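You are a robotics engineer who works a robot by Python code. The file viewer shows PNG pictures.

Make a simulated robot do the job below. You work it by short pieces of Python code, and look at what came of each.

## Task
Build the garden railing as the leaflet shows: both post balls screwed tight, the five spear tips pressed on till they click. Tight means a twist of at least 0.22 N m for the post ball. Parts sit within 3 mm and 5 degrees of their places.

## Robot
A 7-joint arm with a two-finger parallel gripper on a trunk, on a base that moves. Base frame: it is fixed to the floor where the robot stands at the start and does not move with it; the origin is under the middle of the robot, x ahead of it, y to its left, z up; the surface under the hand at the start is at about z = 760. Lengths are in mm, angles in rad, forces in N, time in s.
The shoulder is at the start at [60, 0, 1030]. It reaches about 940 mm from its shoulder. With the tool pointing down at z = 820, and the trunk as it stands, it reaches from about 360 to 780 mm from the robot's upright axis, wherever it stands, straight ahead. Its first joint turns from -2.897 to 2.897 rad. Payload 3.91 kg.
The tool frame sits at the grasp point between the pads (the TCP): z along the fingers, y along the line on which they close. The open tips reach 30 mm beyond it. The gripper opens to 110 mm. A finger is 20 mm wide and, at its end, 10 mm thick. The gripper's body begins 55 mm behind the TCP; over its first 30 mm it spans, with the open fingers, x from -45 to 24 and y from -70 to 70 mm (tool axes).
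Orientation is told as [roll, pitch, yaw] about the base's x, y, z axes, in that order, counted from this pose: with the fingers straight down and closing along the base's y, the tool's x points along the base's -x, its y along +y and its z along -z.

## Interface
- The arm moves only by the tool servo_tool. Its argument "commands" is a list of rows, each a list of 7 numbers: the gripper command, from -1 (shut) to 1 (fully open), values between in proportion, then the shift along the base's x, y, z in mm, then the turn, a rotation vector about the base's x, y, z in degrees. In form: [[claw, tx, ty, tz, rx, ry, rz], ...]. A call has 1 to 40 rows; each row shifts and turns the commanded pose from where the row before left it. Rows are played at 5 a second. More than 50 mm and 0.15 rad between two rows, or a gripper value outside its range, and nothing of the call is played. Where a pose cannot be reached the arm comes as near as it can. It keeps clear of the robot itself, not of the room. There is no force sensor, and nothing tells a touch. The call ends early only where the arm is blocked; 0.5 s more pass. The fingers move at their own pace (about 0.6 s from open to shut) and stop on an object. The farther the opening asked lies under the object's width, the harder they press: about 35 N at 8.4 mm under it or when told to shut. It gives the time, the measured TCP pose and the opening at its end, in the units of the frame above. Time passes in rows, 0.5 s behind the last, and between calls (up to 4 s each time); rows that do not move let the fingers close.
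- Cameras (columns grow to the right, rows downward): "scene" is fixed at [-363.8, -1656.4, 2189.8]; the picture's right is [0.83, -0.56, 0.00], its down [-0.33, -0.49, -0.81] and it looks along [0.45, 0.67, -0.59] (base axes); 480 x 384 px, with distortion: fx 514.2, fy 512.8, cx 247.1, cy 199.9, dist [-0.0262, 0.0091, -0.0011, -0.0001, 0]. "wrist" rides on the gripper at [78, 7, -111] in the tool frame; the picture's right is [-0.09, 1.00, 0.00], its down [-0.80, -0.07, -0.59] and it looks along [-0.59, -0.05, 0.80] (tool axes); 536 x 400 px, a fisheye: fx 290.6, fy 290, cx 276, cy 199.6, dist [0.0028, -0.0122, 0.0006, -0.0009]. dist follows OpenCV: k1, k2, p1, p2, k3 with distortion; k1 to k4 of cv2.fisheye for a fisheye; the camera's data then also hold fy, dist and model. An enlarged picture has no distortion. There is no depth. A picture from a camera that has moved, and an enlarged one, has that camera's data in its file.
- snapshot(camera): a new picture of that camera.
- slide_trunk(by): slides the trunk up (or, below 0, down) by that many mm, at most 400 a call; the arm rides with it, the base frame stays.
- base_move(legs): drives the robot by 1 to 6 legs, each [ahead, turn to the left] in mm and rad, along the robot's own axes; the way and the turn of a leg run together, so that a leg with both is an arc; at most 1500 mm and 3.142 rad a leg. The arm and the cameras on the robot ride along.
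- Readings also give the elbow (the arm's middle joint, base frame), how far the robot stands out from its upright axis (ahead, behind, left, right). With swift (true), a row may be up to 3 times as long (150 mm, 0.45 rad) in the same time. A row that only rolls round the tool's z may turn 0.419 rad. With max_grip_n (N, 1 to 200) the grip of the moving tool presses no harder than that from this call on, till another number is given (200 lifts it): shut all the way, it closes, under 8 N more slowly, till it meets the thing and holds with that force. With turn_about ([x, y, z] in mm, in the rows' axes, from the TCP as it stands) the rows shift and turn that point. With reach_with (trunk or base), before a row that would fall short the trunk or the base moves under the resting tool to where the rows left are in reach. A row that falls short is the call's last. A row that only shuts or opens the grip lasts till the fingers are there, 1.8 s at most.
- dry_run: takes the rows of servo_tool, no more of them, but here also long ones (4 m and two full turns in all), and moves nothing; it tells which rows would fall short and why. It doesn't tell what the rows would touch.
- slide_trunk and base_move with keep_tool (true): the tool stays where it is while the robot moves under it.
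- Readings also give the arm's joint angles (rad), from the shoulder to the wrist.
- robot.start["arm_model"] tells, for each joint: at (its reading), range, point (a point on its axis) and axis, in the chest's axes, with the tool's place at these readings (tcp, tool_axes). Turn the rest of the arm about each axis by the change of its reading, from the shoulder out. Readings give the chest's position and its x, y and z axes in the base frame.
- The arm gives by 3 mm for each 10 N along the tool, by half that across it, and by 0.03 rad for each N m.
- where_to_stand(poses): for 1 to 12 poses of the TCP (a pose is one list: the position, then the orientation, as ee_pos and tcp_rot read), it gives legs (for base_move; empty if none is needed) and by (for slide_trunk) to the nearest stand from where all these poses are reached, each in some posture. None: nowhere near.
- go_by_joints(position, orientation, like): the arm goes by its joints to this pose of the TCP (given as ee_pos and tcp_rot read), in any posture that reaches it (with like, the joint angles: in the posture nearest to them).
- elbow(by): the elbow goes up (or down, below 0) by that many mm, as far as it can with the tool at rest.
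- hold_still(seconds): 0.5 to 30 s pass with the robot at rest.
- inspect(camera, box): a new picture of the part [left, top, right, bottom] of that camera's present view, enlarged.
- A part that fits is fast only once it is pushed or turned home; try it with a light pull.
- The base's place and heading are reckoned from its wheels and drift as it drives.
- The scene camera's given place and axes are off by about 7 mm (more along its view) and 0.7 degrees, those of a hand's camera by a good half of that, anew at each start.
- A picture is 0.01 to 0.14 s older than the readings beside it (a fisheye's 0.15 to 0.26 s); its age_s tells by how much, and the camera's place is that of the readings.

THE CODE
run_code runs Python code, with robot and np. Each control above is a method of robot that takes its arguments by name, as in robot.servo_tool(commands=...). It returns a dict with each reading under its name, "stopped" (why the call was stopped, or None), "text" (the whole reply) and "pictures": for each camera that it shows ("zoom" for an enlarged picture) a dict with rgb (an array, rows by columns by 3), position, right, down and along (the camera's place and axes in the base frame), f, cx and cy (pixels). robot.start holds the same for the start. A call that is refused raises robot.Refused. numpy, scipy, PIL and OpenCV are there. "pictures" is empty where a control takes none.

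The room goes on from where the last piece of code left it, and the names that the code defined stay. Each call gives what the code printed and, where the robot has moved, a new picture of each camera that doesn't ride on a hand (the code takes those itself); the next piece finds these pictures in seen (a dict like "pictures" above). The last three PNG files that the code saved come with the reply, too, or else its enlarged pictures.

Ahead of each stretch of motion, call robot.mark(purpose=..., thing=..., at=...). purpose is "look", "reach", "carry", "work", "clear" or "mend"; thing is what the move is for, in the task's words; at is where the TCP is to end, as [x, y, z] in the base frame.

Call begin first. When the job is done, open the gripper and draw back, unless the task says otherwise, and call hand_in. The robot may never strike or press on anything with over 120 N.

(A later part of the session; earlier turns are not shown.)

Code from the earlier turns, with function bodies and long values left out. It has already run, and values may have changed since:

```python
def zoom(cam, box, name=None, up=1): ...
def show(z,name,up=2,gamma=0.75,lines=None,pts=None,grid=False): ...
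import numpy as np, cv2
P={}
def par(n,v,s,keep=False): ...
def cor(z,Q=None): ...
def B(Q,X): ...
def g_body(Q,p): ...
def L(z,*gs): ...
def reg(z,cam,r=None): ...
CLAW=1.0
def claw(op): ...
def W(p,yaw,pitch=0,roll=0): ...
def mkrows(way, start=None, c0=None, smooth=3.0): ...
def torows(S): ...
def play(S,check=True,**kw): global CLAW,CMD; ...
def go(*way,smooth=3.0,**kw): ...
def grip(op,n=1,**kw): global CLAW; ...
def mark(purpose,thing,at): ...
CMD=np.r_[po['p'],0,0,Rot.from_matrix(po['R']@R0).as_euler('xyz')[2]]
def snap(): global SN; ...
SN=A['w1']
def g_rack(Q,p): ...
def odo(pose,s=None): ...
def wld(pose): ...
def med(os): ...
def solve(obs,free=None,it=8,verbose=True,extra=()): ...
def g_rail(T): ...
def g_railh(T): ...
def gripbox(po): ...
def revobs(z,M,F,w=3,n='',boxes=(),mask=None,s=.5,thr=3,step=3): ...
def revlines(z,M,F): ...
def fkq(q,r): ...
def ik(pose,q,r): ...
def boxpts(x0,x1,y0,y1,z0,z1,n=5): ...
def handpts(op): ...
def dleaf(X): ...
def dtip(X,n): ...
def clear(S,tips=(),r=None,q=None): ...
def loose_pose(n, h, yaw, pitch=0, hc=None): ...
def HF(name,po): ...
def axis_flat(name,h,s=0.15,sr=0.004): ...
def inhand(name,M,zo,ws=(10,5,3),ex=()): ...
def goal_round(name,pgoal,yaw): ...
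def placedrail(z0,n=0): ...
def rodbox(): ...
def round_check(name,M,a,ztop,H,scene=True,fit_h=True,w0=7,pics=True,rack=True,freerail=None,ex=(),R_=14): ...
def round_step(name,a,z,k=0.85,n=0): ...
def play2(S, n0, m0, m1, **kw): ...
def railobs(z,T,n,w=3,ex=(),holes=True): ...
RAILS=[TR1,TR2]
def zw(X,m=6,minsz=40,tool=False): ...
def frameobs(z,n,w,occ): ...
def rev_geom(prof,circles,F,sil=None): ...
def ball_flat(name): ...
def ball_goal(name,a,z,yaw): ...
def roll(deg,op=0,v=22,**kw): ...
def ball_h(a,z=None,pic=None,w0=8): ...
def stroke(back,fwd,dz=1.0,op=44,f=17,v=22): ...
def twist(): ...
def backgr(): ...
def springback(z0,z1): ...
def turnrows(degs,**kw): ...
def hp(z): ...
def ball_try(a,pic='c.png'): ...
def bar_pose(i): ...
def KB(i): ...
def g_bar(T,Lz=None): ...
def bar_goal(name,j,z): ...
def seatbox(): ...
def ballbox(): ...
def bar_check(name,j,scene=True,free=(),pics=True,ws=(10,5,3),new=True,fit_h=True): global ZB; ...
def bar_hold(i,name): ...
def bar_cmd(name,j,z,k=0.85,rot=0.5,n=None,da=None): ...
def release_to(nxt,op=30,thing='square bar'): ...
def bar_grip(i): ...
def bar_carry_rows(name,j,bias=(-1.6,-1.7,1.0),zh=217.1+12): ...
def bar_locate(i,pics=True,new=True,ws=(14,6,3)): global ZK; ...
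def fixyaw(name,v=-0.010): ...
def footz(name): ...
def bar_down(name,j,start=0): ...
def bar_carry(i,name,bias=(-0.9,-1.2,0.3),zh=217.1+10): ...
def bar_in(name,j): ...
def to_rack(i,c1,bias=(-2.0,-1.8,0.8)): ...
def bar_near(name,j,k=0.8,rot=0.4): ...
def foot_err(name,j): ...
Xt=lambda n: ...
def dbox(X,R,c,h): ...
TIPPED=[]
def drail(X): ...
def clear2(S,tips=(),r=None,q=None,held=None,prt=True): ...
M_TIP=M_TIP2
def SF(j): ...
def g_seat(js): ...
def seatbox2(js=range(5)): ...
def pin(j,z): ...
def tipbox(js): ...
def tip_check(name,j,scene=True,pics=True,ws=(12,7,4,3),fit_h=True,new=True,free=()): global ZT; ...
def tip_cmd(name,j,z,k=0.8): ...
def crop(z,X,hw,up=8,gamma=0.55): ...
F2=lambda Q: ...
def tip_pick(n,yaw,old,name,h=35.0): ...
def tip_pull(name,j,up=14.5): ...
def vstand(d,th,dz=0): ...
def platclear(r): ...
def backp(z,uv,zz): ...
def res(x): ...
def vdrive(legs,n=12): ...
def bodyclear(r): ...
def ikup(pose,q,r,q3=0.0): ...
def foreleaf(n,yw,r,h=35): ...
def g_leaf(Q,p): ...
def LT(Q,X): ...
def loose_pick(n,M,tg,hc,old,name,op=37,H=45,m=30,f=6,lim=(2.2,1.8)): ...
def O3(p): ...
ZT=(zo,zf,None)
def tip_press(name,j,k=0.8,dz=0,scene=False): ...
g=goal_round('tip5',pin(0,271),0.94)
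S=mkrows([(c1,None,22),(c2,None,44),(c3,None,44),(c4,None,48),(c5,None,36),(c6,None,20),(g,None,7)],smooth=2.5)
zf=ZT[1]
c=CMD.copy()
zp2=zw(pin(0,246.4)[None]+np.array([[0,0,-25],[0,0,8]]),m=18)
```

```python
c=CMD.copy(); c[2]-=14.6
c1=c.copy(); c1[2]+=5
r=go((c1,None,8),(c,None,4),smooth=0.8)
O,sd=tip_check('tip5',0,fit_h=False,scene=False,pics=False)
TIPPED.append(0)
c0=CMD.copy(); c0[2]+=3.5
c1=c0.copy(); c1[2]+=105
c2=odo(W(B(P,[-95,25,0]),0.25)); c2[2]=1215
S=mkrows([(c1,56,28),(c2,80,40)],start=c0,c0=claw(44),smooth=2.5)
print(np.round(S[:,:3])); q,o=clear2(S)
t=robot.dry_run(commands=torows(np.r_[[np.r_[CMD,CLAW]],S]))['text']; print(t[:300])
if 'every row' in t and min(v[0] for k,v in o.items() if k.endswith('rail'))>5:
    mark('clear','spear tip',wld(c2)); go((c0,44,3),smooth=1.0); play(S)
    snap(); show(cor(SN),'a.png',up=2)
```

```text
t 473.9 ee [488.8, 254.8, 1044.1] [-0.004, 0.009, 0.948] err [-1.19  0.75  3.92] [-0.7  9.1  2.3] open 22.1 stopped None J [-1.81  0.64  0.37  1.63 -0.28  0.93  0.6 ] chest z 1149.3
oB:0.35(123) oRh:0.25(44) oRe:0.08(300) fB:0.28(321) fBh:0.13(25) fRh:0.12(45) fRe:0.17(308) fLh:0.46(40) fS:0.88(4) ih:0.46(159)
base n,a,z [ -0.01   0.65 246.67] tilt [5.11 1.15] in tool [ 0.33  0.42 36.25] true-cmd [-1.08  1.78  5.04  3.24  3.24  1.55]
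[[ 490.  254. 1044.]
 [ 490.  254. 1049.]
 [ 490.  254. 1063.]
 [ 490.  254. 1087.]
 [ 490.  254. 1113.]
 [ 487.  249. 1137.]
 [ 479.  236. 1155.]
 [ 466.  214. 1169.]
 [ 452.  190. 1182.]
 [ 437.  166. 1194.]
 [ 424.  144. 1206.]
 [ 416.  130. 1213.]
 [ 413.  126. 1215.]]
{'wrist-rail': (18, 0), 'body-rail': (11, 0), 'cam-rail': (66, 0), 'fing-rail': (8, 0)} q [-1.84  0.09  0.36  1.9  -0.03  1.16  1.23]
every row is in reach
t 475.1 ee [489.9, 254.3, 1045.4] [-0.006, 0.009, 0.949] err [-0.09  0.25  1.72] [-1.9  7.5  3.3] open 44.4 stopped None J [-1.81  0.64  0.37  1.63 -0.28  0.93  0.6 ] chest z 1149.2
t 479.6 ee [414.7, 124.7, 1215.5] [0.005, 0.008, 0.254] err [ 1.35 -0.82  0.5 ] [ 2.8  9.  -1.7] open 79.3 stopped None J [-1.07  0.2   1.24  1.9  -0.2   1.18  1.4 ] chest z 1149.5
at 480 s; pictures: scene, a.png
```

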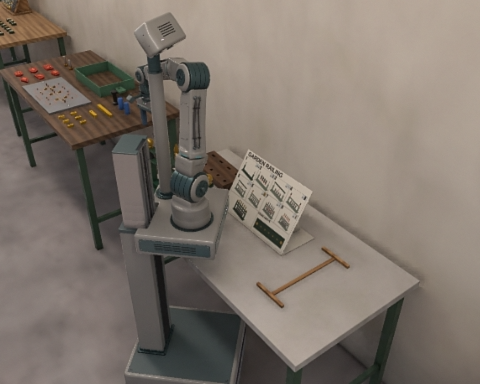

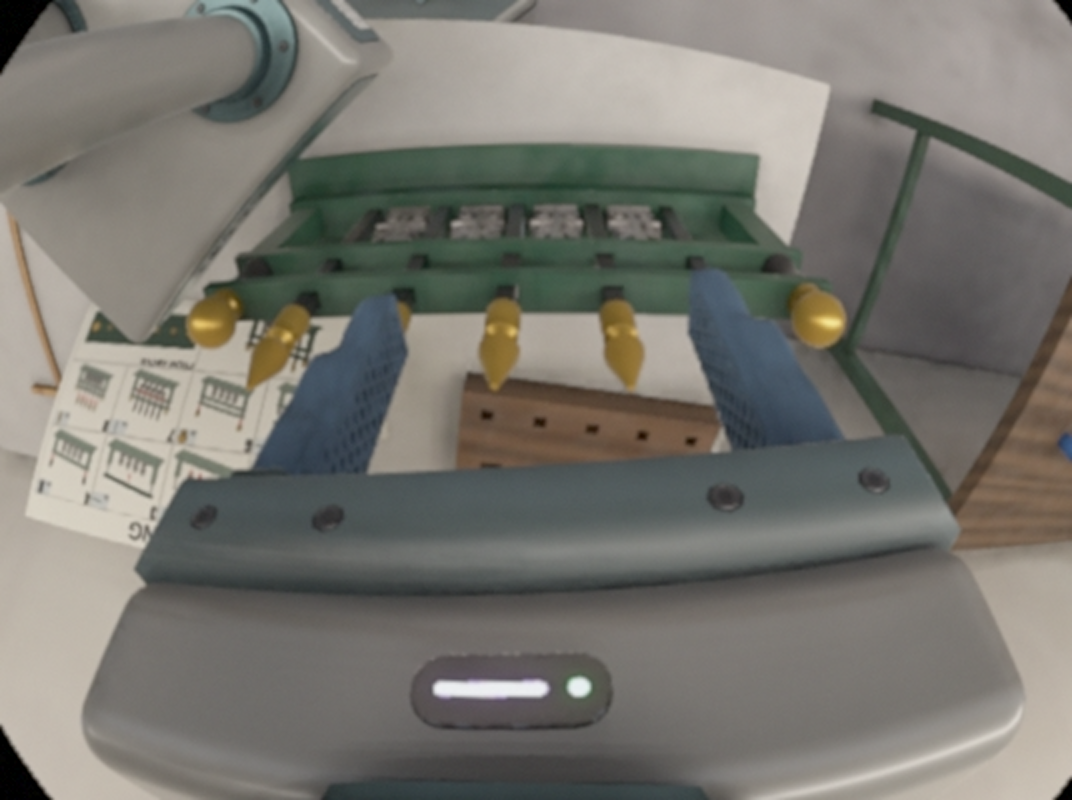

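```python
grip(110)
snap(); po=SN['pose']; pid=f"n{po['id']}_"; gb=gripbox(po)
zA_=zw(B(P,[[-55,-230,0],[-55,20,0],[10,20,325],[10,-230,325]])); zB_=zw(B(P,[[-55,230,0],[-55,-20,0],[10,-20,325],[10,230,325]]))
for j in range(5):
    for k,s_ in(('n',2),('a',2),('z',3)): par(f'f{j}_{k}',0,s_)
def FJ(j): return lambda Q:(np.eye(3),B(Q,[Q[f'f{j}_n'],(2-j)*70+Q[f'f{j}_a'],246.4+Q[f'f{j}_z']]))
for w_ in(10,6,4,3):
    occ=gb+tipbox(range(5))+ballbox()+[(r_,c_,np.array(h_)+.6) for r_,c_,h_ in seatbox2()]
    O=frameobs(zA_,'A',w_,occ)+frameobs(zB_,'B',w_,occ); solve(O,free=[pid],verbose=False)
for w_ in(8,4,3):
    O2=[]
    for z,js in((zA_,[2,3,4]),(zB_,[0,1,2])):
        for j in js: O2+=revobs(z,M_TIP,FJ(j),w=w_,n=f't{j}',thr=4,boxes=gb,step=2)
    O2=[o for o in O2 if len(o['uv'])>3]; sd=solve(O2,free=[f'f{j}_' for j in range(5)],verbose=False)
med(O+O2); print({j:np.round([P[f'f{j}_{k}'] for k in 'naz'],1) for j in range(5)})
for z,f in((zA_,'a.png'),(zB_,'b.png')): show(cor(z),f,up=1.6,lines=np.concatenate([revlines(z,M_TIP,lambda Q,j=j:(np.eye(3),B(Q,[0,(2-j)*70,246.4]))) for j in range(5)]+[L(z,g_rail(RAILS[-1]))]))
zc=reg(zoom('scene',[130,120,370,312]),'scene'); show(cor(zc),'c.png',up=2,lines=L(zc,g_leaf,g_rack))
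```

```text
t 480.1 ee [414.3, 125.8, 1216.1] [0.005, 0.008, 0.254] err [0.95 0.28 1.1 ] [ 2.8  9.  -1.7] open 109.9 stopped None J [-1.07  0.2   1.24  1.9  -0.2   1.18  1.4 ] chest z 1149.5
AB:0.49(147) ABh:0.25(10) ARh:0.22(26) ARe:0.20(55) BB:0.48(195) BBh:0.24(14) BRh:0.17(30) BRe:0.14(63) t2:0.35(110) t3:0.27(102) t4:0.28(51) t0:0.11(90) t1:0.29(107) t2:0.39(108)
{0: array([-0.7, -0.1, -0.1]), 1: array([ 0.2, -0.1, -0.4]), 2: array([-0.6, -0.4,  0. ]), 3: array([-0.3, -0.5, -1.2]), 4: array([-0.1, -0.8, -1.5])}
at 480 s; pictures: scene, a.png, b.png, c.png
```

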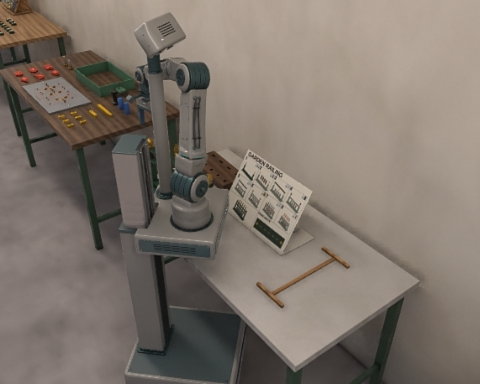

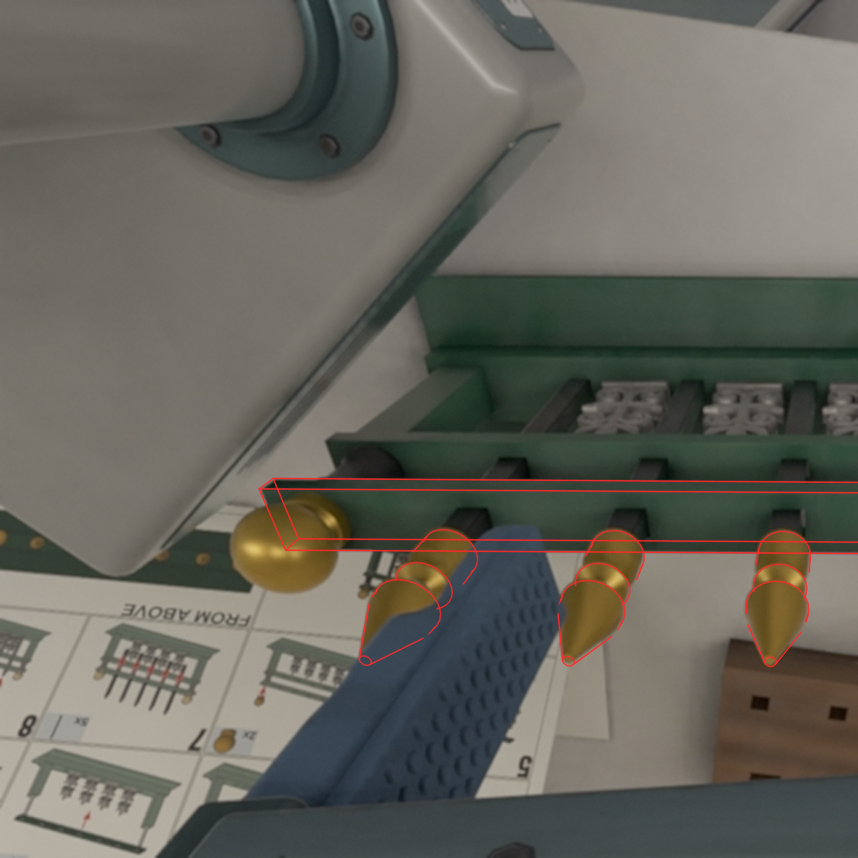

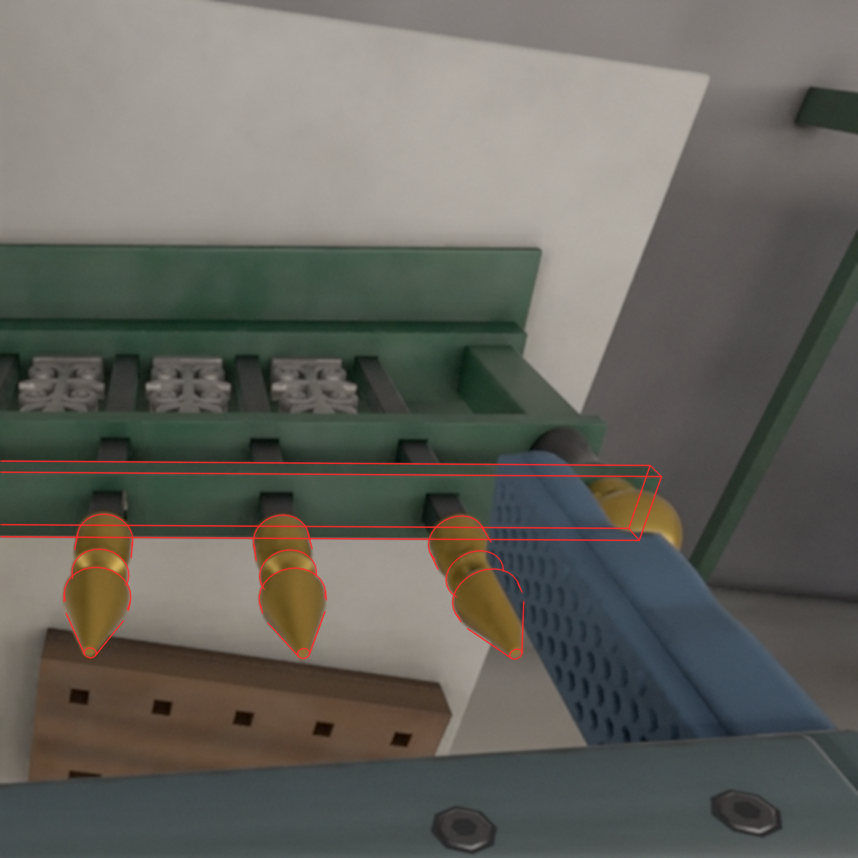

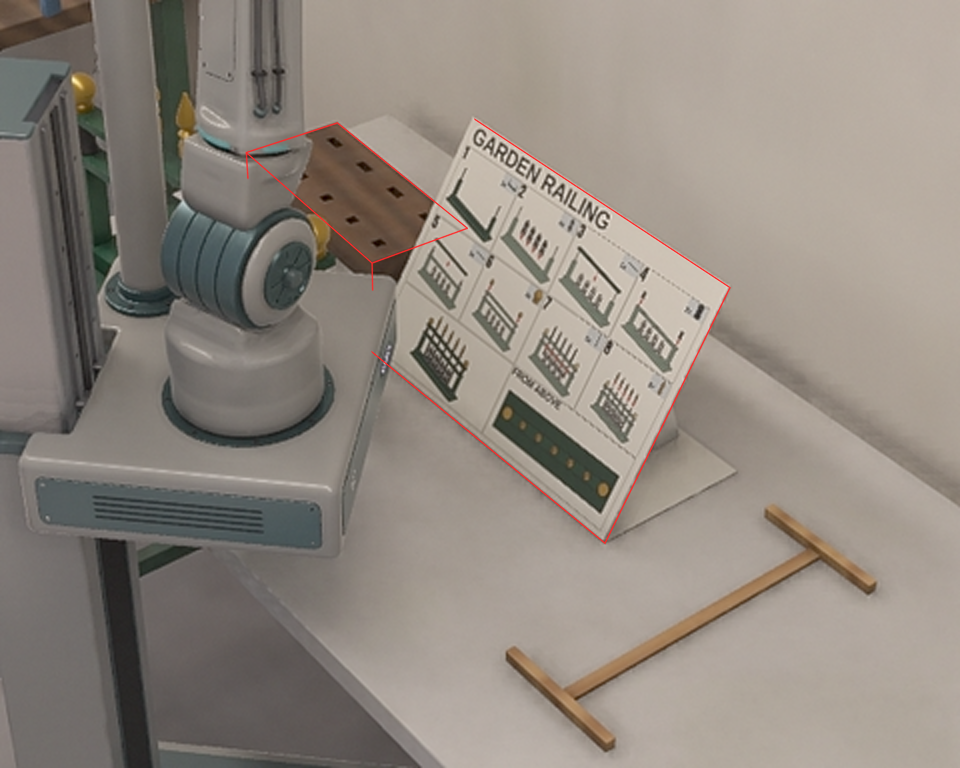

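Request:
hand_in()

```text
Handed in.
```

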